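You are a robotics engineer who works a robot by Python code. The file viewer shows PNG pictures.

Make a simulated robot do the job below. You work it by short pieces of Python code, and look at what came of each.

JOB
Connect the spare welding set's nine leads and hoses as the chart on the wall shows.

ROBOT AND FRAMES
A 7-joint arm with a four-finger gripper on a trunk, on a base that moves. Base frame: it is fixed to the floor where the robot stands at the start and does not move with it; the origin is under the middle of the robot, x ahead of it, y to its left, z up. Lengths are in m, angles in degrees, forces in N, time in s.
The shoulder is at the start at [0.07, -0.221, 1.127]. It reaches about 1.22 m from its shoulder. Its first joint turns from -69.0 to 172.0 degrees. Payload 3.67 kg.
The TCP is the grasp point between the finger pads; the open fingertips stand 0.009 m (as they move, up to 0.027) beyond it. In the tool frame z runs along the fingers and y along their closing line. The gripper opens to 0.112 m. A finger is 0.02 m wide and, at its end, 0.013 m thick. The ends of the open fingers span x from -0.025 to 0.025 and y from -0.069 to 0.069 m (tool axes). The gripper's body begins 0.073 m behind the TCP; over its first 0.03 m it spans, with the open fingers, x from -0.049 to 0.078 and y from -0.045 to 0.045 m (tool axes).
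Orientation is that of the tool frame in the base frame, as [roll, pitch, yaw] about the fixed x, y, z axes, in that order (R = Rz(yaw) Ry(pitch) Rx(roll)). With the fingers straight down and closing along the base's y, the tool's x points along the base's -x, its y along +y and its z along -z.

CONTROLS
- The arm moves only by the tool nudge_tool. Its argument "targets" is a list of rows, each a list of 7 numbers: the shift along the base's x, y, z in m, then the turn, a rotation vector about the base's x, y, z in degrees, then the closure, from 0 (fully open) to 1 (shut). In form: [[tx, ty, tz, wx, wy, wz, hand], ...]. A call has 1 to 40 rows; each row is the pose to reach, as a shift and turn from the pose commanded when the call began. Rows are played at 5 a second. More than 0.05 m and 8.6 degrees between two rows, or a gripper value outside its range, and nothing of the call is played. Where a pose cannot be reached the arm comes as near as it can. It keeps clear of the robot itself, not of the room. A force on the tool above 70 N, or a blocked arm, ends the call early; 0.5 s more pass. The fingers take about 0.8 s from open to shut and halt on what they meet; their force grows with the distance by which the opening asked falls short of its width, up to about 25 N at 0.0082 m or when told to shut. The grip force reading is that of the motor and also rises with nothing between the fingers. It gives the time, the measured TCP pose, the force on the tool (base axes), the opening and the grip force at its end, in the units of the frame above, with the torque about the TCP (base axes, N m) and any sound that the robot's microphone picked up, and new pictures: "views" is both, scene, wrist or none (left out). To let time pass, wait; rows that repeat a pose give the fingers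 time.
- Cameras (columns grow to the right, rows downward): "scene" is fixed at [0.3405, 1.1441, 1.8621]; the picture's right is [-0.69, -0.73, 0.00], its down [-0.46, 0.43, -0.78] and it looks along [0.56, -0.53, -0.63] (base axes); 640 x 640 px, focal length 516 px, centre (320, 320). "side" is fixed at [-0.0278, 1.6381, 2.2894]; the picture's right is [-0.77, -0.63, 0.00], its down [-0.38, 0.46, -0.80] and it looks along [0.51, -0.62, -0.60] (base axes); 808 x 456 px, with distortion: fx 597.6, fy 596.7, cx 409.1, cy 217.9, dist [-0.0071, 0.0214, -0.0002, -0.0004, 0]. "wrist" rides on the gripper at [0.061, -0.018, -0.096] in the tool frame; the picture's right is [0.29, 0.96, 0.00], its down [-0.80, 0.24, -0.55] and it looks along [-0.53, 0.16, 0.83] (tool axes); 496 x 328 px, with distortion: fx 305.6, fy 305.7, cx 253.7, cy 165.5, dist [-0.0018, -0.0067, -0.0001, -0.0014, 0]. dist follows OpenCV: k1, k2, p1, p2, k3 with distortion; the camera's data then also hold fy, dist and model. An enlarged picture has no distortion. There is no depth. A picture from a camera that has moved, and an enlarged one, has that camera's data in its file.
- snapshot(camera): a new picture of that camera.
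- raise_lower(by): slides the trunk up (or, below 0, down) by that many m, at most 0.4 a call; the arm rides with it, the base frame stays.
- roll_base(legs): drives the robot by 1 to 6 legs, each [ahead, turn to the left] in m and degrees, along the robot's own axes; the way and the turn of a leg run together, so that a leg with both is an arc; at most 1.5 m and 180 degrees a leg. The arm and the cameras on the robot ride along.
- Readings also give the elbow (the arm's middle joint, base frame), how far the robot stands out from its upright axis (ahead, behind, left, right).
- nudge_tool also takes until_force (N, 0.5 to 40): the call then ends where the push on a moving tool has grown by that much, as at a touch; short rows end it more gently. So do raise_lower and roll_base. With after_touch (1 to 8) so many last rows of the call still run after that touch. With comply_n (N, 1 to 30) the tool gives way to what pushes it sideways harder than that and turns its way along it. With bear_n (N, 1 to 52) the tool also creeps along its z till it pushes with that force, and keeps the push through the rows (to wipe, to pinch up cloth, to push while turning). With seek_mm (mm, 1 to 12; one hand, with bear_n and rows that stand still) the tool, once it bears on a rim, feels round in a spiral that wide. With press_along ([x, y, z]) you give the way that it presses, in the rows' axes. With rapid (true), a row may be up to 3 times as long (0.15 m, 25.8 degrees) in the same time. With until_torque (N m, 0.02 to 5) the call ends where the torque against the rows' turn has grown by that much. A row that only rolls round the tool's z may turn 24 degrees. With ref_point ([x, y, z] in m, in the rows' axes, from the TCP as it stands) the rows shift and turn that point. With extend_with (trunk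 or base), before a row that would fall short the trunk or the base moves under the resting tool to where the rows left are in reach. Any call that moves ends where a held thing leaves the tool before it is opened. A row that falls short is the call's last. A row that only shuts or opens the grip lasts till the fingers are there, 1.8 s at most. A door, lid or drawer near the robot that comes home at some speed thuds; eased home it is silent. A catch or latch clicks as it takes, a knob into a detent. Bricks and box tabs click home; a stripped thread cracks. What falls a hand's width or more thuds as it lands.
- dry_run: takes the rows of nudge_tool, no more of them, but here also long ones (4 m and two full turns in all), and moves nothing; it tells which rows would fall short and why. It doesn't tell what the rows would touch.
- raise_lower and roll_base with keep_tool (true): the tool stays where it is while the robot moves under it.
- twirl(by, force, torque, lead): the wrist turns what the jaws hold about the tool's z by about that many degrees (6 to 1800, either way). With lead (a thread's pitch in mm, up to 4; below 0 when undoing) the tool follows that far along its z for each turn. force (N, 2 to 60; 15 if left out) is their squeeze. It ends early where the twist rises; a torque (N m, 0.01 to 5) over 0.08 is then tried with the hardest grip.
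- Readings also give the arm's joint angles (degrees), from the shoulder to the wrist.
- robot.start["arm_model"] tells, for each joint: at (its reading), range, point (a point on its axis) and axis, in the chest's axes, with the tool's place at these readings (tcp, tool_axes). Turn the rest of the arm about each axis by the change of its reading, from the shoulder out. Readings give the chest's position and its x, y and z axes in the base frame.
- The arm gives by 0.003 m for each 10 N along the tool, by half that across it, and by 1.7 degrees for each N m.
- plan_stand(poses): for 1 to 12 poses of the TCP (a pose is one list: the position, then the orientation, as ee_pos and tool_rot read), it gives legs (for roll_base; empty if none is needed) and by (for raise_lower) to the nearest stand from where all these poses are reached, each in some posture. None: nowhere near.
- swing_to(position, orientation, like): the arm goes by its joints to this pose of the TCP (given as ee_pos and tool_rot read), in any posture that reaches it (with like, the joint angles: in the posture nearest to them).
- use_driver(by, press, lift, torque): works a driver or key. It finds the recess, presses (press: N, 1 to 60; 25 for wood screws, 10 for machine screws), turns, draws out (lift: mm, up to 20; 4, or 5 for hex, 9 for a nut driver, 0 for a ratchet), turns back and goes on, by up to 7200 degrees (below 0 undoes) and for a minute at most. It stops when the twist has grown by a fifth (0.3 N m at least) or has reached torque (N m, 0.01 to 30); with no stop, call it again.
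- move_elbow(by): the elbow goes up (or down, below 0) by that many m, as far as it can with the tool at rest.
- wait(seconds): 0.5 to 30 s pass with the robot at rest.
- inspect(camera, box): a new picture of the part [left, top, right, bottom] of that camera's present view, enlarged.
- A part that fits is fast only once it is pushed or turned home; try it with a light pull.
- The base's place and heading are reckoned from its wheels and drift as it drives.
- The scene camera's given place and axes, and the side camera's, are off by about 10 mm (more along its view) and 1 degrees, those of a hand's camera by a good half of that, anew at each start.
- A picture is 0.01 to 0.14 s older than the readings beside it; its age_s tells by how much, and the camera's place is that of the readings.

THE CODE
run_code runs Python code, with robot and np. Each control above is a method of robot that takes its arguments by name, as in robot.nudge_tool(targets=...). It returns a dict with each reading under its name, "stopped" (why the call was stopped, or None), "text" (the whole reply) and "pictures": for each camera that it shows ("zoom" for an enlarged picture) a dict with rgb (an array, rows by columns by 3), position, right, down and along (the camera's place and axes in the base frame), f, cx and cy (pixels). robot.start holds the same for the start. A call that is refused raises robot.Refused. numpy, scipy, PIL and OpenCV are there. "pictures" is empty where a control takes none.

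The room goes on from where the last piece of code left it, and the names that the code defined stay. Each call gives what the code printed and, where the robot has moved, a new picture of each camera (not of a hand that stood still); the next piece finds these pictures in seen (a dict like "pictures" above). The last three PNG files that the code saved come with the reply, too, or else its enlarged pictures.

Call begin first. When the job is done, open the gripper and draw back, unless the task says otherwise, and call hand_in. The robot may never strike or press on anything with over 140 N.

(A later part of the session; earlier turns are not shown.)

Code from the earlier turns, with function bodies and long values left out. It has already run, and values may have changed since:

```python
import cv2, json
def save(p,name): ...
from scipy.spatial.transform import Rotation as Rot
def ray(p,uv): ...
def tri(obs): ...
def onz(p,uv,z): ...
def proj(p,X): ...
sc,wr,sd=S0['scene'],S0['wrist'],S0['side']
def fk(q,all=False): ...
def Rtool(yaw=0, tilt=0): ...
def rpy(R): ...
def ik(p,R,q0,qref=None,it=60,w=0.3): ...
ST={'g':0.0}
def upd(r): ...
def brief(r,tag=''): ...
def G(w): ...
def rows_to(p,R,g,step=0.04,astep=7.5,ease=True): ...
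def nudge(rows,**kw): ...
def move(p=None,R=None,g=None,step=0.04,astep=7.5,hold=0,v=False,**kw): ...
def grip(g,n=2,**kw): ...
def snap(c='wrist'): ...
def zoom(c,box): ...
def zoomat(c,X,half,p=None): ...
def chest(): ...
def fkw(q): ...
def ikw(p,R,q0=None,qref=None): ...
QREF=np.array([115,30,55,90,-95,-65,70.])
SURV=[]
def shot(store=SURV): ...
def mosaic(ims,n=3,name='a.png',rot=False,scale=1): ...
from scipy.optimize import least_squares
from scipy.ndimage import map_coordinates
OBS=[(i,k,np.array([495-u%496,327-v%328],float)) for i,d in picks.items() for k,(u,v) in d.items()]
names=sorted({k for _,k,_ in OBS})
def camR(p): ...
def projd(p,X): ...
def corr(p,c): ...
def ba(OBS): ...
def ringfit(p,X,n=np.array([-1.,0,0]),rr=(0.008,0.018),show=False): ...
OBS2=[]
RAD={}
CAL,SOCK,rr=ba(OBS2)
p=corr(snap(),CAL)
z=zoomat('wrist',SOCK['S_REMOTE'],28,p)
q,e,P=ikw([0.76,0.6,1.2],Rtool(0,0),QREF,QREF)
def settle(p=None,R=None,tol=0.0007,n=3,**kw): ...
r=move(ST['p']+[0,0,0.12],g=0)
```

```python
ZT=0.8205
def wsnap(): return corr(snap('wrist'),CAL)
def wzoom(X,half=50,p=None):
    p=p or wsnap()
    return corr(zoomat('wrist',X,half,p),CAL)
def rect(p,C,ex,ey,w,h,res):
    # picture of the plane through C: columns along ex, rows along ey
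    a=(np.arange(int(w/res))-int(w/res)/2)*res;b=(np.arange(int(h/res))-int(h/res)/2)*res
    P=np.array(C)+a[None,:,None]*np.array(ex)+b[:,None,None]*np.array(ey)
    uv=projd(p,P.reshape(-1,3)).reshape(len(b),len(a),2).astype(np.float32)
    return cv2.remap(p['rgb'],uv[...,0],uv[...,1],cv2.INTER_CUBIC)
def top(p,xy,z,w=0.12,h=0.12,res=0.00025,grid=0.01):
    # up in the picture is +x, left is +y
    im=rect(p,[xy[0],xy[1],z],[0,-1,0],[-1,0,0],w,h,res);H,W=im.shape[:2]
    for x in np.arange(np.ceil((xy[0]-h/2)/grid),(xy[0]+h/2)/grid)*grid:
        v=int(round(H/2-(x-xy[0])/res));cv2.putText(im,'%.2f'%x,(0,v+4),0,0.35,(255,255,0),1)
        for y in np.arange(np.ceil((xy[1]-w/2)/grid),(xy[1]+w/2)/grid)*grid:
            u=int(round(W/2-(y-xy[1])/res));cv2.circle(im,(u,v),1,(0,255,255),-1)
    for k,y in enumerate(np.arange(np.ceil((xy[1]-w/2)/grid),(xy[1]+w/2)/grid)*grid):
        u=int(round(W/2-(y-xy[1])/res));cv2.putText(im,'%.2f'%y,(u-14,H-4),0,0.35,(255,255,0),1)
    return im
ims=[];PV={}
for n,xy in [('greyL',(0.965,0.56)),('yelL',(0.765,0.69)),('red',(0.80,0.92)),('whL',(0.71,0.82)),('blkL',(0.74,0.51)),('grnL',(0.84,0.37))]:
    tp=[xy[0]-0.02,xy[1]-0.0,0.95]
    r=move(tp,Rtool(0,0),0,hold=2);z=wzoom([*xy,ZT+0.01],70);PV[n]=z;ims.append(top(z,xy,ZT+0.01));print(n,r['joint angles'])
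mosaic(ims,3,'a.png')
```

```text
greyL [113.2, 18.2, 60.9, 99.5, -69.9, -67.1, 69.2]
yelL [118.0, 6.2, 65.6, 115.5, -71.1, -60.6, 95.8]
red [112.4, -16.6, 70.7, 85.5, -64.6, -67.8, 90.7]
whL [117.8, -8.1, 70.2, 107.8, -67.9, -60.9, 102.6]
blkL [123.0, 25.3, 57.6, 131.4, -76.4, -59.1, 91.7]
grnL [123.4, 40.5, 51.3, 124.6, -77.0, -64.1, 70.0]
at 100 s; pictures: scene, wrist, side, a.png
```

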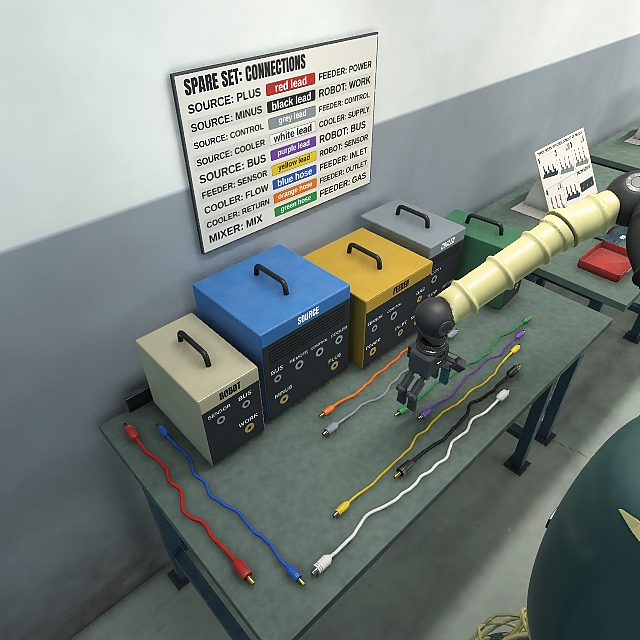

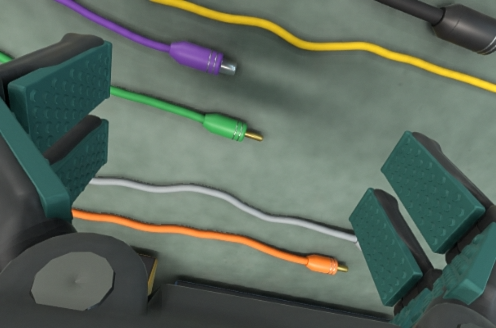

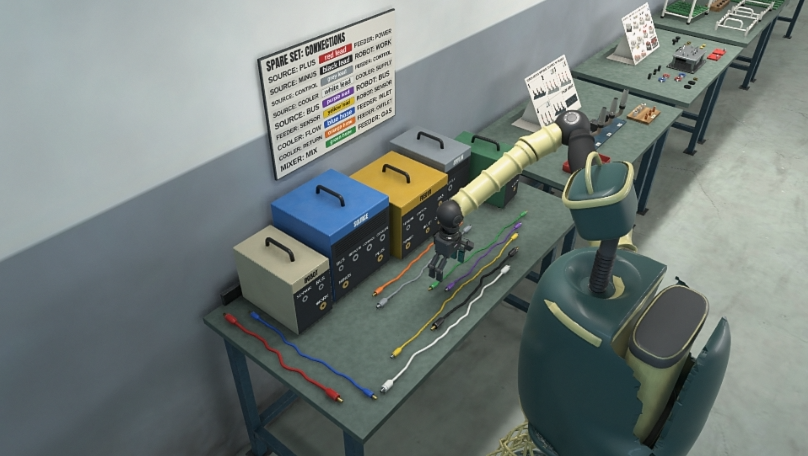

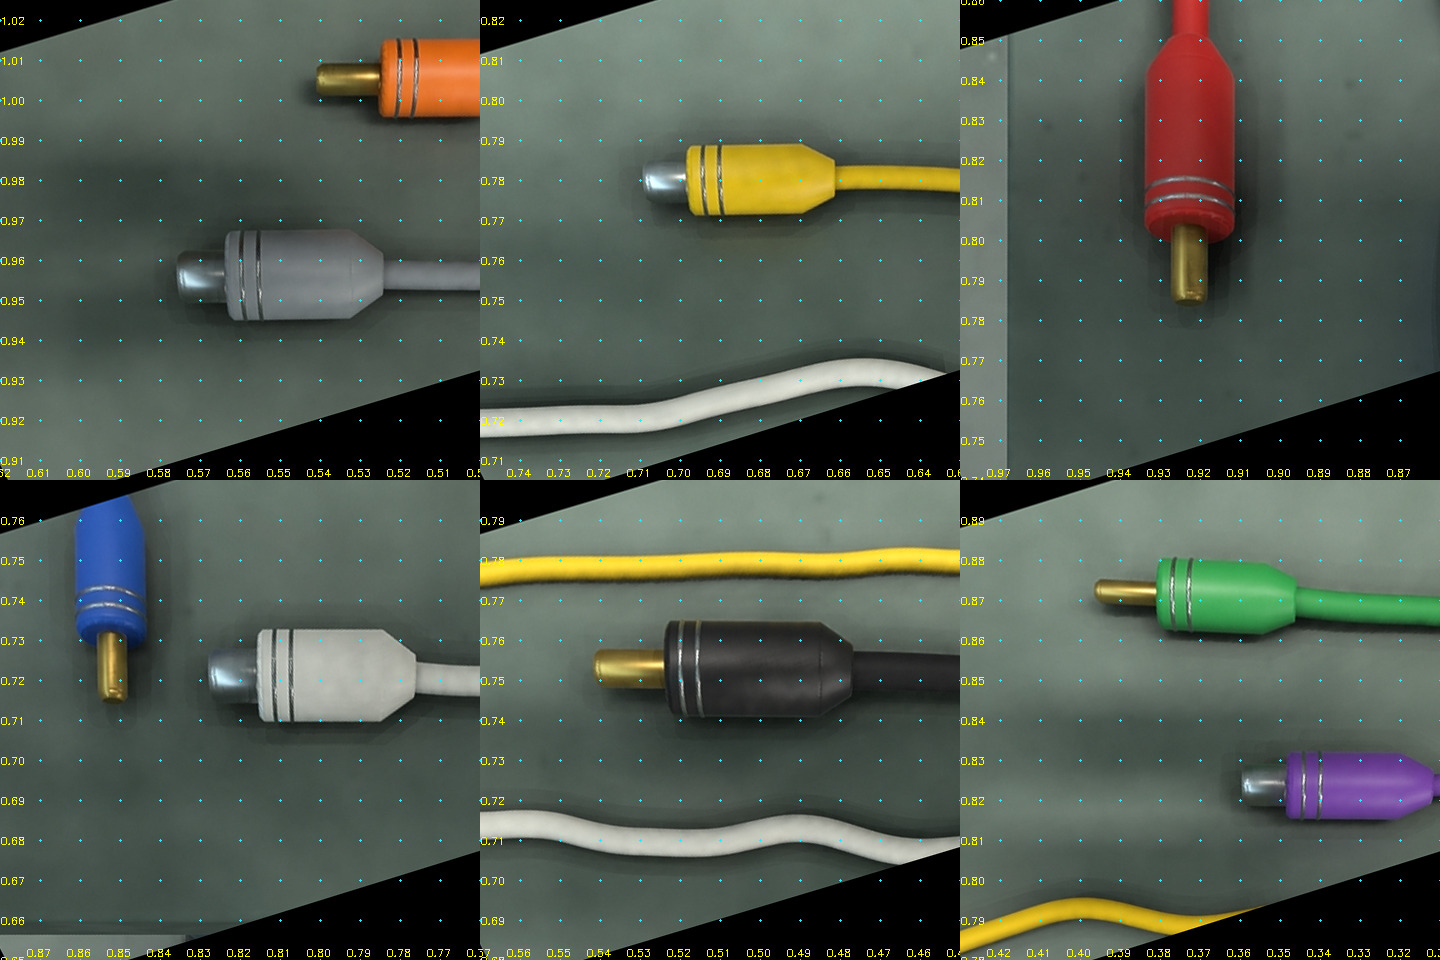

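```python
from scipy.optimize import minimize
from scipy.ndimage import gaussian_filter
# r, cyl length, total length, pin r, pin length, cable r
DIM={'grey':[.0105,.030,.038,.006,.012,.0035],'yellow':[.008,.028,.036,.005,.011,.0028],'red':[.011,.038,.046,.0045,.018,.0045],'blue':[.0085,.028,.036,.0035,.016,.0037],'green':[.008,.026,.034,.0028,.015,.0035]}
for a,b in [('white','grey'),('purple','yellow'),('black','red'),('orange','blue')]:DIM[a]=DIM[b]
def dirv(yaw,pit=0):
    y,p=np.radians([yaw,pit]);return np.array([np.cos(y)*np.cos(p),np.sin(y)*np.cos(p),np.sin(p)])
TH=np.linspace(0,2*np.pi,32,endpoint=False)
def rings(S,d,prof):
    e1=np.cross([0,0,1.],d);e1/=np.linalg.norm(e1);e2=np.cross(d,e1);C=np.outer(np.cos(TH),e1)+np.outer(np.sin(TH),e2)
    return np.vstack([S+d*s+C*r for s,r in prof])
def hull_pts(p,P,n):
    uv=projd(p,P);idx=cv2.convexHull(uv.astype(np.float32),returnPoints=False)[:,0];h=uv[idx];h3=P[idx]
    hh=np.vstack([h,h[:1]]);h33=np.vstack([h3,h3[:1]]);L=np.r_[0,np.cumsum(np.linalg.norm(np.diff(hh,axis=0),axis=1))]
    s=(np.arange(n)+.5)*L[-1]/n;j=np.clip(np.searchsorted(L,s)-1,0,len(h)-1);a=((s-L[j])/np.maximum(L[j+1]-L[j],1e-9))[:,None]
    pts=hh[j]*(1-a)+hh[j+1]*a;X=h33[j]*(1-a)+h33[j+1]*a;t=hh[j+1]-hh[j];t/=np.linalg.norm(t,axis=1)[:,None]+1e-12;nn=np.c_[t[:,1],-t[:,0]]
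    if np.sum((pts-h.mean(0))*nn)<0:nn=-nn
    return pts,nn,X,h
def inside(h,pts,m=0):
    hc=h.astype(np.float32).reshape(-1,1,2);return np.array([cv2.pointPolygonTest(hc,(float(u),float(v)),True)>-m for u,v in pts])
def occl(p,X,hand):
    if hand is None:return np.zeros(len(X),bool)
    tp,Rt,w=hand;o=(X-tp)@Rt;c=(p['position']-tp)@Rt;d=c-o;out=np.zeros(len(X),bool)
    for sy in (1,-1):
        lo=np.array([-.026,min(sy*(w/2-.0005),sy*(w/2+.016)),-.073]);hi=np.array([.026,max(sy*(w/2-.0005),sy*(w/2+.016)),.028])
        t1=(lo-o)/d;t2=(hi-o)/d;tn=np.minimum(t1,t2).max(1);tf=np.maximum(t1,t2).min(1);out|=(tf>np.maximum(tn,0))&(tn<1)
    return out
def contour(p,S,d,dm,hand=None):
    r,Lc,Lt,rp,Lp,rc=dm
    b=hull_pts(p,rings(S,d,[(0,r-.0012),(-.0012,r),(-Lc,r),(-Lt,rc+.0008)]),140)
    q=hull_pts(p,rings(S,d,[(0,rp),(Lp-.0008,rp),(Lp,rp-.0008)]),70)
    sb=(b[2]-S)@d;sq=(q[2]-S)@d
    kb=(sb>-Lt+.001)&~inside(q[3],b[0],1)&~occl(p,b[2],hand);kq=(sq>.001)&~inside(b[3],q[0],1)&~occl(p,q[2],hand)
    return np.vstack([b[0][kb],q[0][kq]]),np.vstack([b[1][kb],q[1][kq]]),np.vstack([b[2][kb],q[2][kq]])
def fitplug(views,S,yaw,pit,dm,free=(0,1,3),sig=(.003,.003,.003,5,5),hand=None,rng=(.003,.002,.001,.0007,.0007),prior=None):
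    x0=np.r_[S,yaw,pit].astype(float);x=x0.copy();free=list(free);sig=np.array(sig)
    labs=[gaussian_filter(np.sqrt(p['rgb'].astype(float))*16,(0.7,0.7,0)) for p in views]
    for rg in rng:
        S=x[:3];d=dirv(x[3],x[4]);Rm=Rot.from_euler('zy',[0,0]).as_matrix()
        def frame(x): return Rot.from_euler('ZY',[x[3],-x[4]],degrees=True).as_matrix()
        data=[]
        for p,I in zip(views,labs):
            pts,nn,X=contour(p,S,d,dm,hand);ppm=p['f']/((S-p['position'])@p['along']);H,W=I.shape[:2]
            ss=np.arange(-rg*ppm,rg*ppm+.01,0.25)
            def samp(o):
                U=pts[:,None,:]+(ss[None,:,None]+o)*nn[:,None,:]
                return np.stack([map_coordinates(I[...,c],[U[...,1],U[...,0]],order=1,mode='nearest') for c in range(3)],-1)
            df=samp(1.0)-samp(-1.0);gm=np.linalg.norm(df,axis=2)+1.5*np.linalg.norm(df-df.mean(2,keepdims=True),axis=2)
            j=(gm*np.exp(-0.5*(ss/(rg*ppm))**2)).argmax(1);s=gm[np.arange(len(j)),j]
            ok=(j>0)&(j<len(ss)-1)&(s>6)&(pts[:,0]>3)&(pts[:,0]<W-3)&(pts[:,1]>3)&(pts[:,1]<H-3)
            data.append((p,((X-S)@frame(x))[ok],(pts+ss[j][:,None]*nn)[ok],nn[ok],np.minimum(s[ok]/25,1),ppm))
        def res(v):
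            y=x.copy();y[free]=v;F=frame(y)
            o=[(np.sum((projd(p,Xl@F.T+y[:3])-T)*nn,1)/ppm/0.0003*w) for p,Xl,T,nn,w,ppm in data if len(T)]
            o.append((y-x0)[free]/sig[free]*3)
            if prior:o.append(prior(y))
            return np.concatenate(o)
        s=least_squares(res,x[free],loss='cauchy',x_scale=sig[free]);x[free]=s.x
    return x,float(np.mean(np.abs(s.fun)<1)),[len(t[2]) for t in data]
def overlay(p,x,dm,hand=None,col=(255,0,255),sc_=1,extra=()):
    im=p['rgb'].copy()
    if sc_!=1: im=cv2.resize(im,None,fx=sc_,fy=sc_,interpolation=cv2.INTER_CUBIC)
    pts,_,_=contour(p,x[:3],dirv(x[3],x[4]),dm,hand)
    for u,v in pts[::2]: cv2.circle(im,(int(round(u*sc_)),int(round(v*sc_))),1,col,-1)
    for P in extra:
        for u,v in projd(p,P): cv2.circle(im,(int(round(u*sc_)),int(round(v*sc_))),1,(0,255,255),-1)
    return im
ims=[];PL={}
for n,v,c,xy,yaw in [('greyL','greyL','grey',(0.956,0.5635),90),('yelL','yelL','yellow',(0.780,0.698),90),('redN','red','red',(0.803,0.9225),180),('whL','whL','white',(0.721,0.8155),90),('blkL','blkL','black',(0.7525,0.5235),90),('grnL','grnL','green',(0.871,0.381),90),('purL','grnL','purple',(0.8235,0.3485),90),('orL','greyL','orange',(1.0055,0.5245),90),('blueN','whL','blue',(0.7315,0.852),180)]:
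    x,qual,nn=fitplug([PV[v]],[*xy,ZT+DIM[c][0]],yaw,0,DIM[c]);PL[n]=x;print(n,x,qual,nn);ims.append(overlay(PV[v],x,DIM[c]))
mosaic(ims,3,'a.png')
```

```text
greyL [ 0.9557  0.5629  0.831  91.1722  0.    ] 0.89937106918239 [156]
yelL [ 0.7805  0.6975  0.8285 91.3413  0.    ] 0.8518518518518519 [159]
redN [  0.8021   0.9226   0.8315 179.78     0.    ] 0.9880952380952381 [165]
whL [ 0.7208  0.8152  0.831  90.1051  0.    ] 0.9013157894736842 [149]
blkL [ 0.7524  0.5226  0.8315 89.3531  0.    ] 0.9824561403508771 [168]
grnL [ 0.8726  0.3804  0.8285 87.1435  0.    ] 0.9534883720930233 [169]
purL [ 0.8243  0.3483  0.8285 89.4956  0.    ] 0.95 [157]
orL [ 1.0061  0.5249  0.829  90.3742  0.    ] 0.9649122807017544 [168]
blueN [  0.7315   0.8525   0.829  181.0856   0.    ] 0.9805194805194806 [151]
at 100 s; pictures: a.png
```

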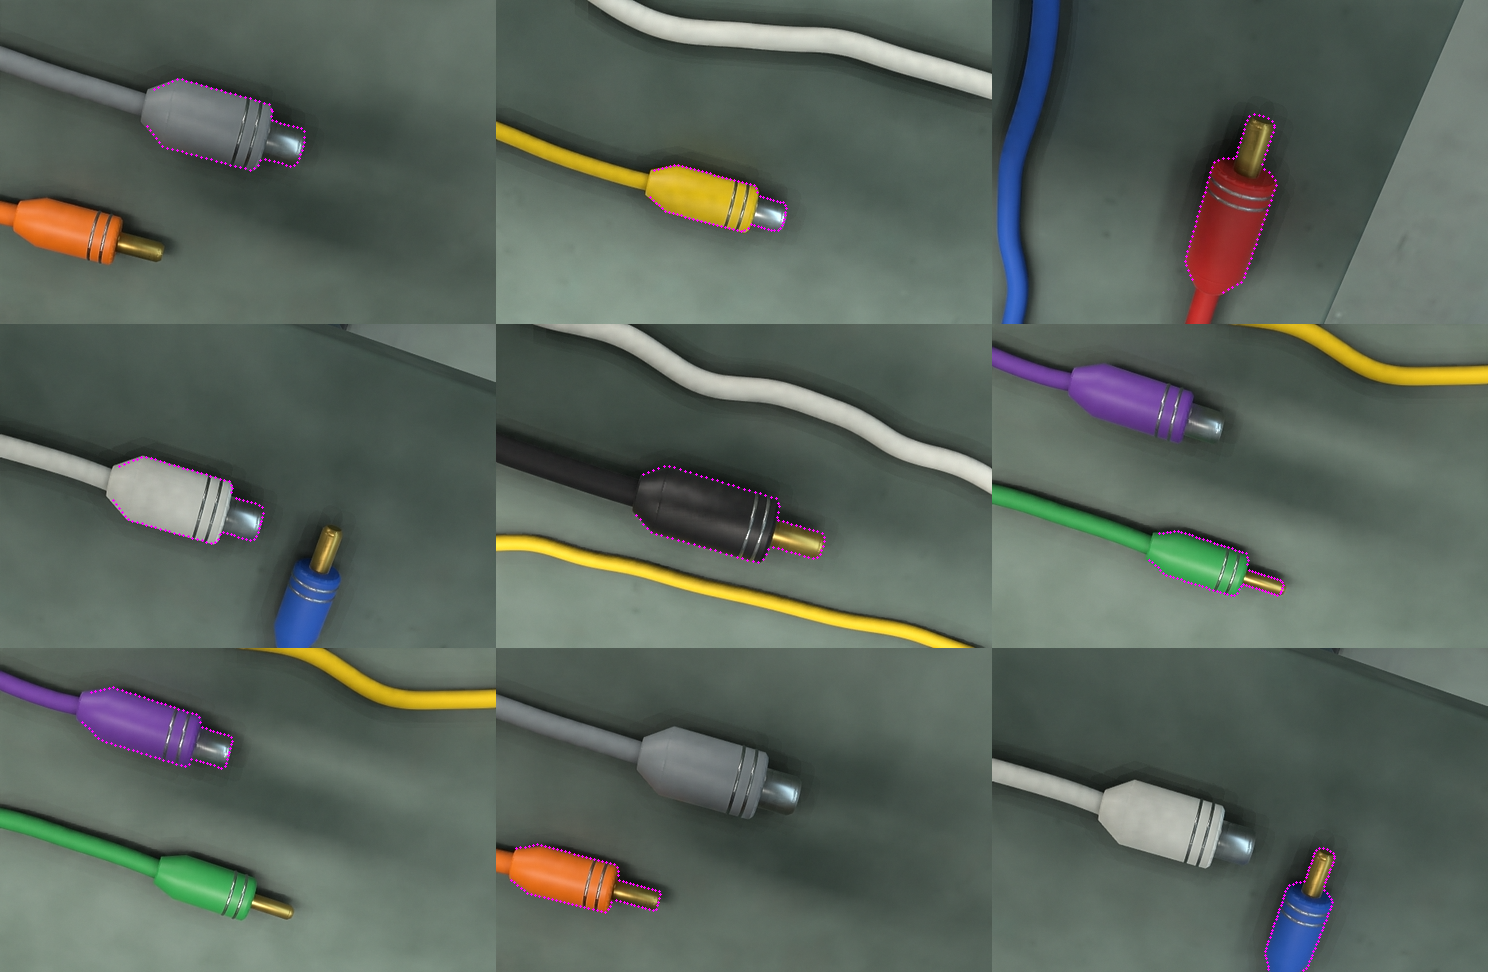

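```python
ims=[]
for n,xy in [('whR',(0.73,0.13)),('blkR',(0.77,0.01)),('orR',(0.97,0.01)),('yelR',(0.80,-0.07)),('purR',(0.825,-0.13)),('grnR',(0.84,-0.21))]:
    tp=[xy[0]-0.02,xy[1]-0.0,0.96]
    r=move(tp,Rtool(0,0),0,hold=2);z=wzoom([*xy,ZT+0.01],80);PV[n]=z;ims.append(top(z,xy,ZT+0.01));print(n,r['joint angles'],r['elbow'])
mosaic(ims,3,'a.png')
r=move([0.74,-0.2,1.1],Rtool(0,0),0,hold=2)
man={'scene':dict(R_SENSOR=(221,420),R_BUS=(246,404),R_WORK=(250,427),S_BUS=(277,378),S_MINUS=(284,399),S_COOLER=(339,339),S_PLUS=(334,365),F_SENSOR=(374,328),F_POWER=(373,352),F_OUTLET=(416,321),F_GAS=(419,299),C_RETURN=(446,291),M_MIX=(514,272),M_ARGON=(517,286)),
'side':dict(R_WORK=(323,306),R_SENSOR=(305,299),R_BUS=(322,288),S_MINUS=(346,285),S_BUS=(341,268),S_COOLER=(383,238),S_PLUS=(379,258),F_POWER=(408,246),F_GAS=(440,204),M_MIX=(514,178))}
FC={};RAW={'scene':sc,'side':sd}
for c in man:
    s=least_squares(lambda x:np.concatenate([projd(corr(RAW[c],x),SOCK[k])[0]-uv for k,uv in man[c].items()]+[x[:3]/0.02]),np.zeros(6),x_scale=0.01);FC[c]=s.x;print(c,s.x,s.fun.std())
def fzoom(c,X,half=None):
    p=corr(RAW[c],FC[c]);half=half or (54 if c=='scene' else 38)
    return corr(zoomat(c,X,half,p),FC[c])
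for c in man:
    O=[]
    for k in names:
        z=fzoom(c,SOCK[k]);X,rad,e=ringfit(z,SOCK[k])
        if e<0.0004 and abs(rad-np.mean(RAD[k]))<0.0012:O.append((k,z,SOCK[k],projd(z,X)[0]))
    for n,col in [('greyL','grey'),('yelL','yellow'),('redN','red'),('whL','white'),('blkL','black'),('grnL','green'),('purL','purple'),('orL','orange'),('blueN','blue')]:
        z=fzoom(c,PL[n][:3]);x,ql,_=fitplug([z],PL[n][:3],PL[n][3],0,DIM[col],free=(0,1),sig=(.01,.01,.01,5,5),rng=(.008,.006,.004,.003,.002,.001,.001));print(n,(x-PL[n])[:2],round(ql,2),end='; ')
        if ql>0.6:O.append((n,z,PL[n][:3],projd(z,x[:3])[0]))
    s=least_squares(lambda x:np.concatenate([(projd(corr(z,x),X)[0]-uv)/z['f']*np.linalg.norm(X-z['position'])*1000 for k,z,X,uv in O]+[x[:3]/0.05]),np.zeros(6),x_scale=0.01,loss='soft_l1')
    R1=Rot.from_rotvec(FC[c][3:]);FC[c]=np.r_[FC[c][:3]+R1.apply(s.x[:3]),(R1*Rot.from_rotvec(s.x[3:])).as_rotvec()]
    print('\n',c,FC[c],{o[0]:tuple(np.round(e,1).tolist()) for o,e in zip(O,s.fun[:-3].reshape(-1,2))})
```

```text
whR [139.5, 78.4, 37.9, 133.6, -85.6, -81.6, 48.0] [0.3726, -0.2041, 1.2479]
blkR [143.5, 87.0, 36.9, 122.4, -87.4, -89.0, 32.0] [0.3224, -0.211, 1.1887]
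orR [126.5, 60.1, 41.6, 95.6, -73.9, -73.6, 23.2] [0.5111, -0.1422, 1.3118]
yelR [144.3, 86.6, 35.6, 112.6, -87.9, -88.8, 22.0] [0.3214, -0.2108, 1.1887]
purR [143.6, 84.9, 34.9, 103.6, -86.3, -87.6, 14.5] [0.3336, -0.2108, 1.2044]
grnR [144.1, 84.0, 34.5, 95.9, -86.1, -87.8, 6.7] [0.3368, -0.2103, 1.2084]
scene [ 0.0016 -0.001   0.0062  0.0096 -0.0116  0.0071] 0.35001414545653237
side [ 0.0052 -0.0086  0.0117 -0.003   0.0081 -0.003 ] 0.6728241472441419
greyL [-0.0021 -0.0013] 0.91; yelL [-0.0025  0.0001] 0.95; redN [-0.0022  0.0002] 0.89; whL [-0.0029  0.    ] 0.96; blkL [-0.0032 -0.0006] 0.86; grnL [-0.0021 -0.0008] 0.93; purL [-0.0019 -0.0003] 0.93; orL [-0.0021 -0.0013] 0.89; blueN [-0.0028 -0.0004] 0.88; 
 scene [-0.0045 -0.0004  0.0107  0.0099 -0.0078  0.0069] {'C_FLOW': (0.1, 0.5), 'C_RETURN': (0.5, 0.3), 'C_SUPPLY': (-0.3, -0.1), 'F_CONTROL': (0.1, -0.1), 'F_GAS': (0.3, -0.4), 'F_INLET': (0.2, 0.4), 'F_OUTLET': (0.5, 0.1), 'F_POWER': (-0.1, 0.1), 'F_SENSOR': (-0.4, -0.3), 'R_BUS': (0.5, 0.1), 'R_SENSOR': (0.8, 0.3), 'R_WORK': (0.4, 0.6), 'S_BUS': (0.2, -0.3), 'S_CONTROL': (-0.2, -0.6), 'S_COOLER': (-0.2, -0.6), 'S_MINUS': (0.3, 0.3), 'S_PLUS': (0.1, -0.0), 'S_REMOTE': (0.1, -0.7), 'greyL': (-1.3, 0.3), 'yelL': (0.2, -0.3), 'redN': (0.3, 0.7), 'whL': (0.1, -0.1), 'blkL': (-0.9, -0.6), 'grnL': (-0.6, -0.1), 'purL': (-0.0, -0.3), 'orL': (-1.5, 0.2), 'blueN': (-0.3, 0.5)}
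greyL [ 0.0016 -0.0039] 0.93; yelL [ 0.0009 -0.0048] 0.91; redN [-0.0002 -0.0047] 0.96; whL [-0.0002 -0.0057] 0.95; blkL [ 0.0011 -0.0052] 0.78; grnL [ 0.0029 -0.0034] 0.97; purL [ 0.0033 -0.0033] 0.98; orL [ 0.0015 -0.0032] 0.91; blueN [-0.0003 -0.0061] 0.89; 
 side [-0.0101  0.0129  0.0118  0.0061  0.0162  0.0031] {'F_CONTROL': (0.3, -0.1), 'F_POWER': (0.4, 0.3), 'F_SENSOR': (-0.4, -0.2), 'R_BUS': (0.4, 0.0), 'R_SENSOR': (0.7, -0.0), 'R_WORK': (0.6, 0.6), 'S_BUS': (-0.1, -0.4), 'S_CONTROL': (-0.1, -0.5), 'S_COOLER': (-0.3, -0.6), 'S_MINUS': (0.5, 0.4), 'S_PLUS': (0.2, 0.1), 'S_REMOTE': (-0.0, -0.7), 'greyL': (-1.0, 0.8), 'yelL': (0.2, -0.2), 'redN': (0.1, 0.2), 'whL': (-0.0, -0.3), 'blkL': (-0.7, -0.4), 'grnL': (-0.1, 0.2), 'purL': (0.4, -0.1), 'orL': (-1.3, 0.8), 'blueN': (-0.4, 0.3)}
at 114 s; pictures: scene, wrist, side, a.png
```

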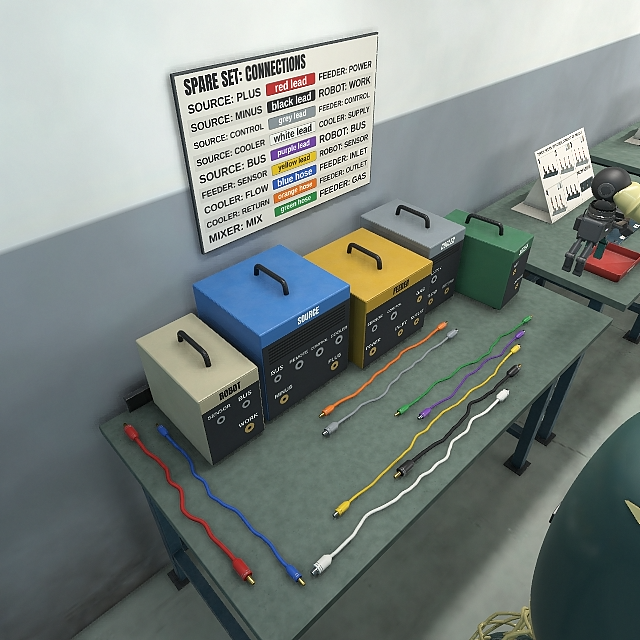

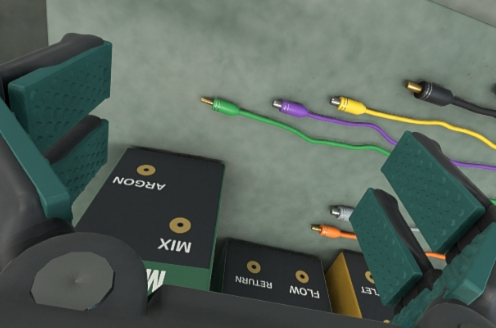

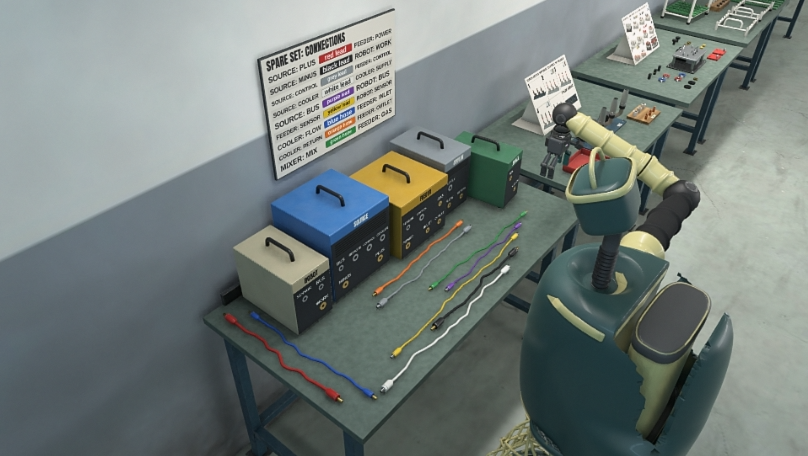

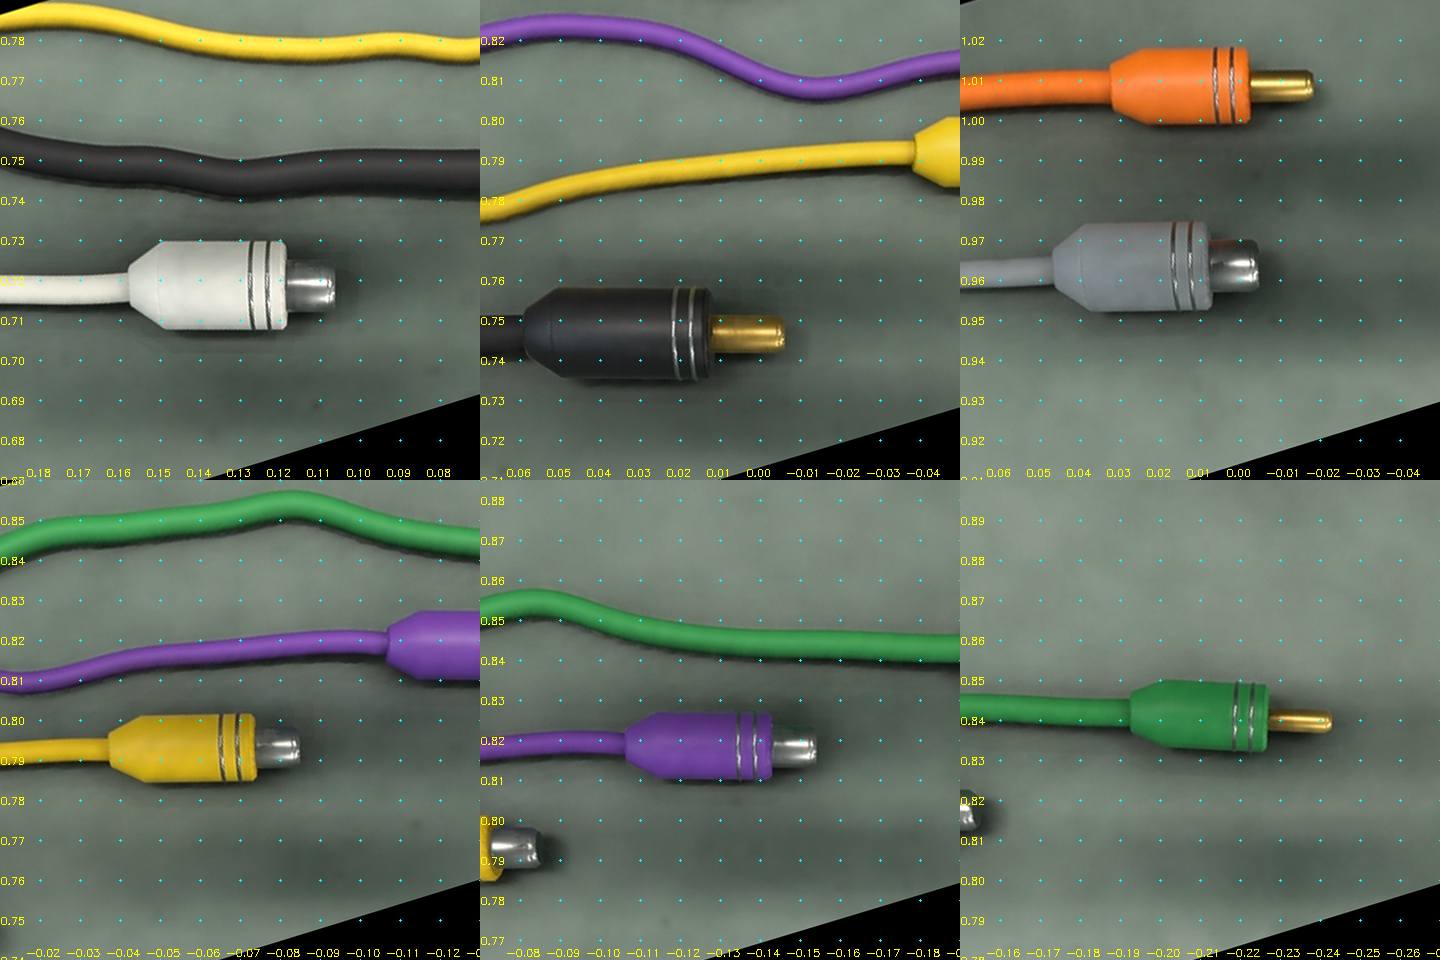

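```python
DIM['blue']=DIM['orange']=[.0087,.026,.034,.0035,.016,.0037]
for n,c,xy in [('whR','white',(0.719,0.1185)),('blkR','black',(0.7465,0.0125)),('orR','orange',(1.0085,-0.002)),('yelR','yellow',(0.793,-0.074)),('purR','purple',(0.8185,-0.143)),('grnR','green',(0.841,-0.227))]:
    x,qual,nn=fitplug([PV[n]],[*xy,ZT+DIM[c][0]],-90,0,DIM[c]);PL[n]=x;print(n,x,round(qual,2))
def grasp_pose(x,e,t):
    d=dirv(x[3]);tr=np.radians(t)
    p=x[:3]-d*(0.025*np.cos(tr)+0.024*np.sin(tr)+e);p[2]=ZT+0.027*np.cos(tr)+0.025*np.sin(tr)
    return p,Rtool(x[3],t)
def hand(): return (ST['p'].copy(),ST['R'].copy(),ST['r']['grip_width'])
def hover(n,c,e=0.015,t=6,h=0.05,w=0.045,name='a.png'):
    p,R=grasp_pose(PL[n],e,t)
    r=settle(p+[0,0,h],R,g=G(w),n=1);upd(robot.wait(seconds=0.5))
    mid=PL[n][:3]-dirv(PL[n][3])*0.012
    z=wzoom(mid,75);s=fzoom('scene',mid)
    x,ql,nn=fitplug([z],PL[n][:3],PL[n][3],0,DIM[c],hand=hand());print('fit',x,'change',x-PL[n],round(ql,2),nn,'q',ST['q'])
    PL[n]=x;mosaic([overlay(z,x,DIM[c],hand(),sc_=1.5),overlay(s,x,DIM[c],hand())[70:570]],2,name)
    return x
r=move([0.92,-0.04,1.02],Rtool(-90,0),G(0.045));brief(r)
x=hover('orR','orange',e=-0.026,t=0)
```

```text
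whR [  0.7184   0.1187   0.831  -90.3939   0.    ] 0.82
blkR [  0.7463   0.0121   0.8315 -90.2555   0.    ] 0.94
orR [  1.0092  -0.002    0.8292 -89.3568   0.    ] 0.99
yelR [  0.7939  -0.0735   0.8285 -88.8965   0.    ] 0.93
purR [  0.8191  -0.1427   0.8285 -90.3176   0.    ] 0.96
grnR [  0.8411  -0.2269   0.8285 -93.0054   0.    ] 0.97
 t 117.0 p [0.9212, -0.0404, 1.0212] rot [-179.7, -0.1, 89.7] F [-0.5, 0.4, -0.1] T [0.01, -0.02, 0.02] w 0.0449 gf 0.0 q [134.0, 64.9, 39.7, 95.6, -73.3, -80.0, 109.2]  {"joints allow a turn about the tool's z of": [60.0, -280.0]}
fit [  1.0086  -0.0036   0.8292 -83.2331   0.    ] change [-0.0006 -0.0016  0.      6.1237  0.    ] 0.7 [96] q [117.4  54.   41.8  85.9 -71.1 -66.8 108.6]
at 120 s; pictures: scene, wrist, side, a.png
```

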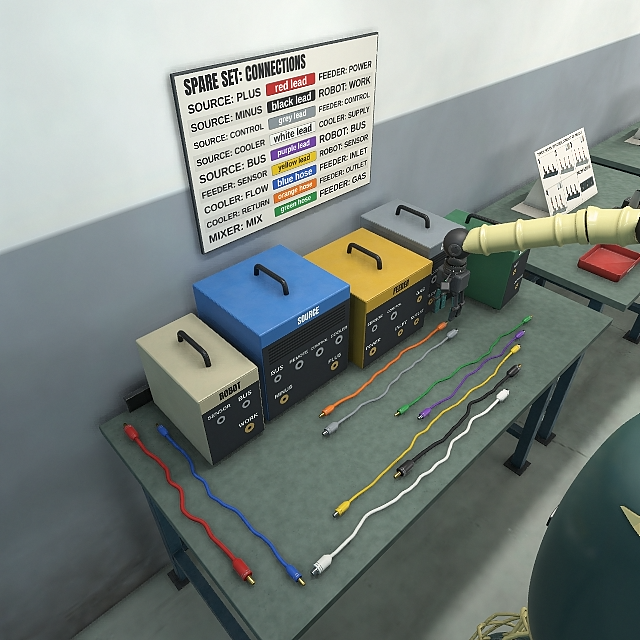

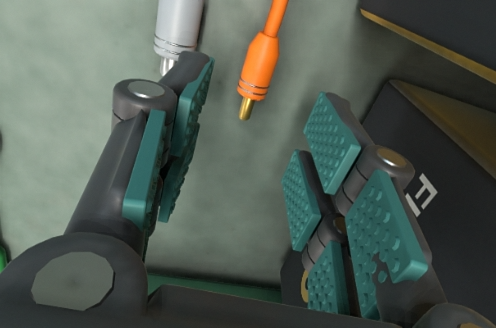

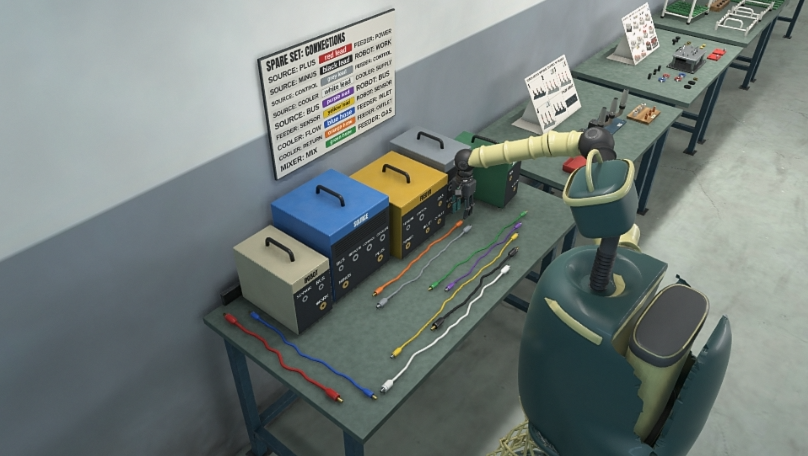

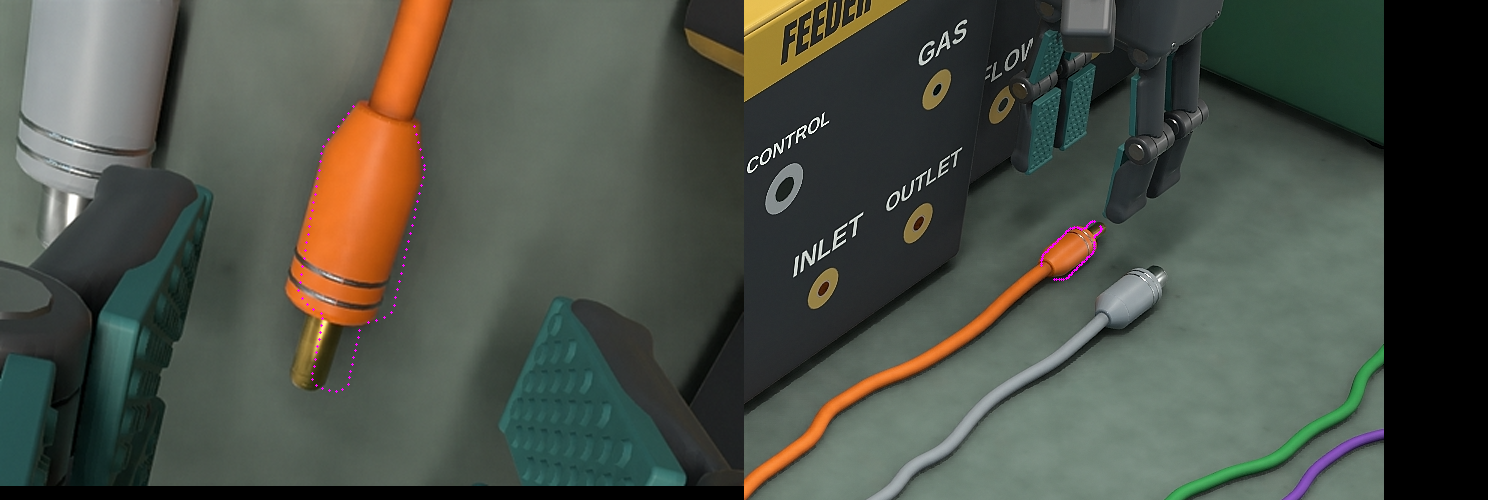

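```python
def mfit(views,x0,dm,hand=None,span=0.004,yaws=(0,),**kw):
    best=None
    for dx,dy in [(0,0),(1,0),(-1,0),(0,1),(0,-1),(1,1),(-1,1),(1,-1),(-1,-1)]:
      for dyaw in yaws:
        x,ql,nn=fitplug(views,x0[:3]+np.array([dx,dy,0])*span,x0[3]+dyaw,x0[4],dm,hand=hand,**kw)
        sc_=ql*sum(nn)
        if best is None or sc_>best[0]:best=(sc_,x,ql,nn)
      if best[2]>0.95 and sum(best[3])>110:break
    return best[1:]
CV=[]
def rawzoom(X,half):
    p=wsnap();return zoomat('wrist',X,half,p)
x0=np.array([1.0092,-0.002,0.8292,-89.4,0])
z=rawzoom(x0[:3]-dirv(-90)*0.012,75);x,ql,nn=mfit([corr(z,CAL)],x0,DIM['orange'],hand());print(x,ql,nn)
CV.append(('orR',z,x))
r=move(ST['p']+[-0.05,0,0.1],Rtool(-90,0));r=move([0.85,0.55,1.0],Rtool(0,0),0)
X0=PL['yelL'];mid=X0[:3]-dirv(90)*0.012
for yaw,t,roll,h in [(-60,0,0,.07),(-30,20,10,.10),(0,0,0,.06),(20,-15,0,.09),(45,15,-20,.08),(90,6,0,.05),(90,25,0,.12),(120,0,20,.08),(150,-15,0,.10),(180,5,0,.06),(135,20,-15,.09),(60,-10,15,.07)]:
    R=Rtool(yaw,t)@Rot.from_euler('x',roll,degrees=True).as_matrix()
    tp=mid-R@np.array([-0.02,0.005,h+0.02])
    r=move(tp,R,0,hold=2);upd(robot.wait(seconds=0.5))
    z=rawzoom(mid,70);x,ql,nn=mfit([corr(z,CAL)],X0,DIM['yellow'],hand());print(yaw,t,roll,x-X0,round(ql,2),nn,ST['q'])
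    CV.append(('yelL',z,x))
mosaic([overlay(corr(z,CAL),x,DIM['yellow']) for n,z,x in CV[1:]],4,'a.png',scale=0.7)
```

```text
[  1.0059  -0.0044   0.8292 -89.2565   0.    ] 0.9393939393939394 [162]
-60 0 0 [-0.002  -0.0019  0.     -0.403   0.    ] 0.89 [156] [120.5   1.6  58.  112.2 -67.3 -52.9 151.1]
-30 20 10 [-0.0002 -0.0014  0.     -0.5279  0.    ] 0.92 [152] [126.5 -12.5  60.  110.3 -70.  -67.8 135.7]
0 0 0 [ 0.0006  0.001   0.     -0.3318  0.    ] 0.89 [156] [115.4   5.7  61.4 114.6 -74.6 -57.4  95.6]
20 -15 0 [-0.0001  0.0001  0.     -0.3307  0.    ] 0.99 [157] [109.4   6.6  67.6 102.7 -59.9 -73.7  61.8]
45 15 -20 [-0.0012  0.0024  0.     -0.2678  0.    ] 0.89 [138] [102.3  27.7  70.  121.3 -81.9 -47.9  38.3]
90 6 0 [-0.0021  0.0024  0.     -0.3474  0.    ] 0.87 [144] [105.4  14.6  67.9 115.3 -83.9 -61.6   4.5]
90 25 0 [-0.0027  0.0033  0.     -0.2069  0.    ] 0.88 [141] [103.4  30.7  72.4 123.7 -85.7 -50.2  -1.8]
120 0 20 [-0.0034  0.0018  0.     -0.2155  0.    ] 0.93 [149] [ 110.8   15.1   66.8  126.8 -105.1  -60.4   -6.3]
150 -15 0 [-0.0045  0.0031  0.     -0.5934  0.    ] 0.96 [159] [115.2   2.7  67.7 114.4 -85.4 -72.  -45.2]
180 5 0 [-0.0046  0.0015  0.     -0.255   0.    ] 0.91 [159] [103.7   9.2  70.9 106.  -75.9 -70.2 -91.1]
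135 20 -15 [ 0.0011  0.0027  0.     -2.2273  0.    ] 0.88 [152] [101.2  11.2  70.6  94.  -54.6 -77.  -67.6]
60 -10 15 [-0.0006  0.0017  0.     -0.3625  0.    ] 0.94 [159] [128.4 -10.   53.9 111.1 -66.4 -59.1  35.4]
at 156 s; pictures: scene, wrist, side, a.png
```

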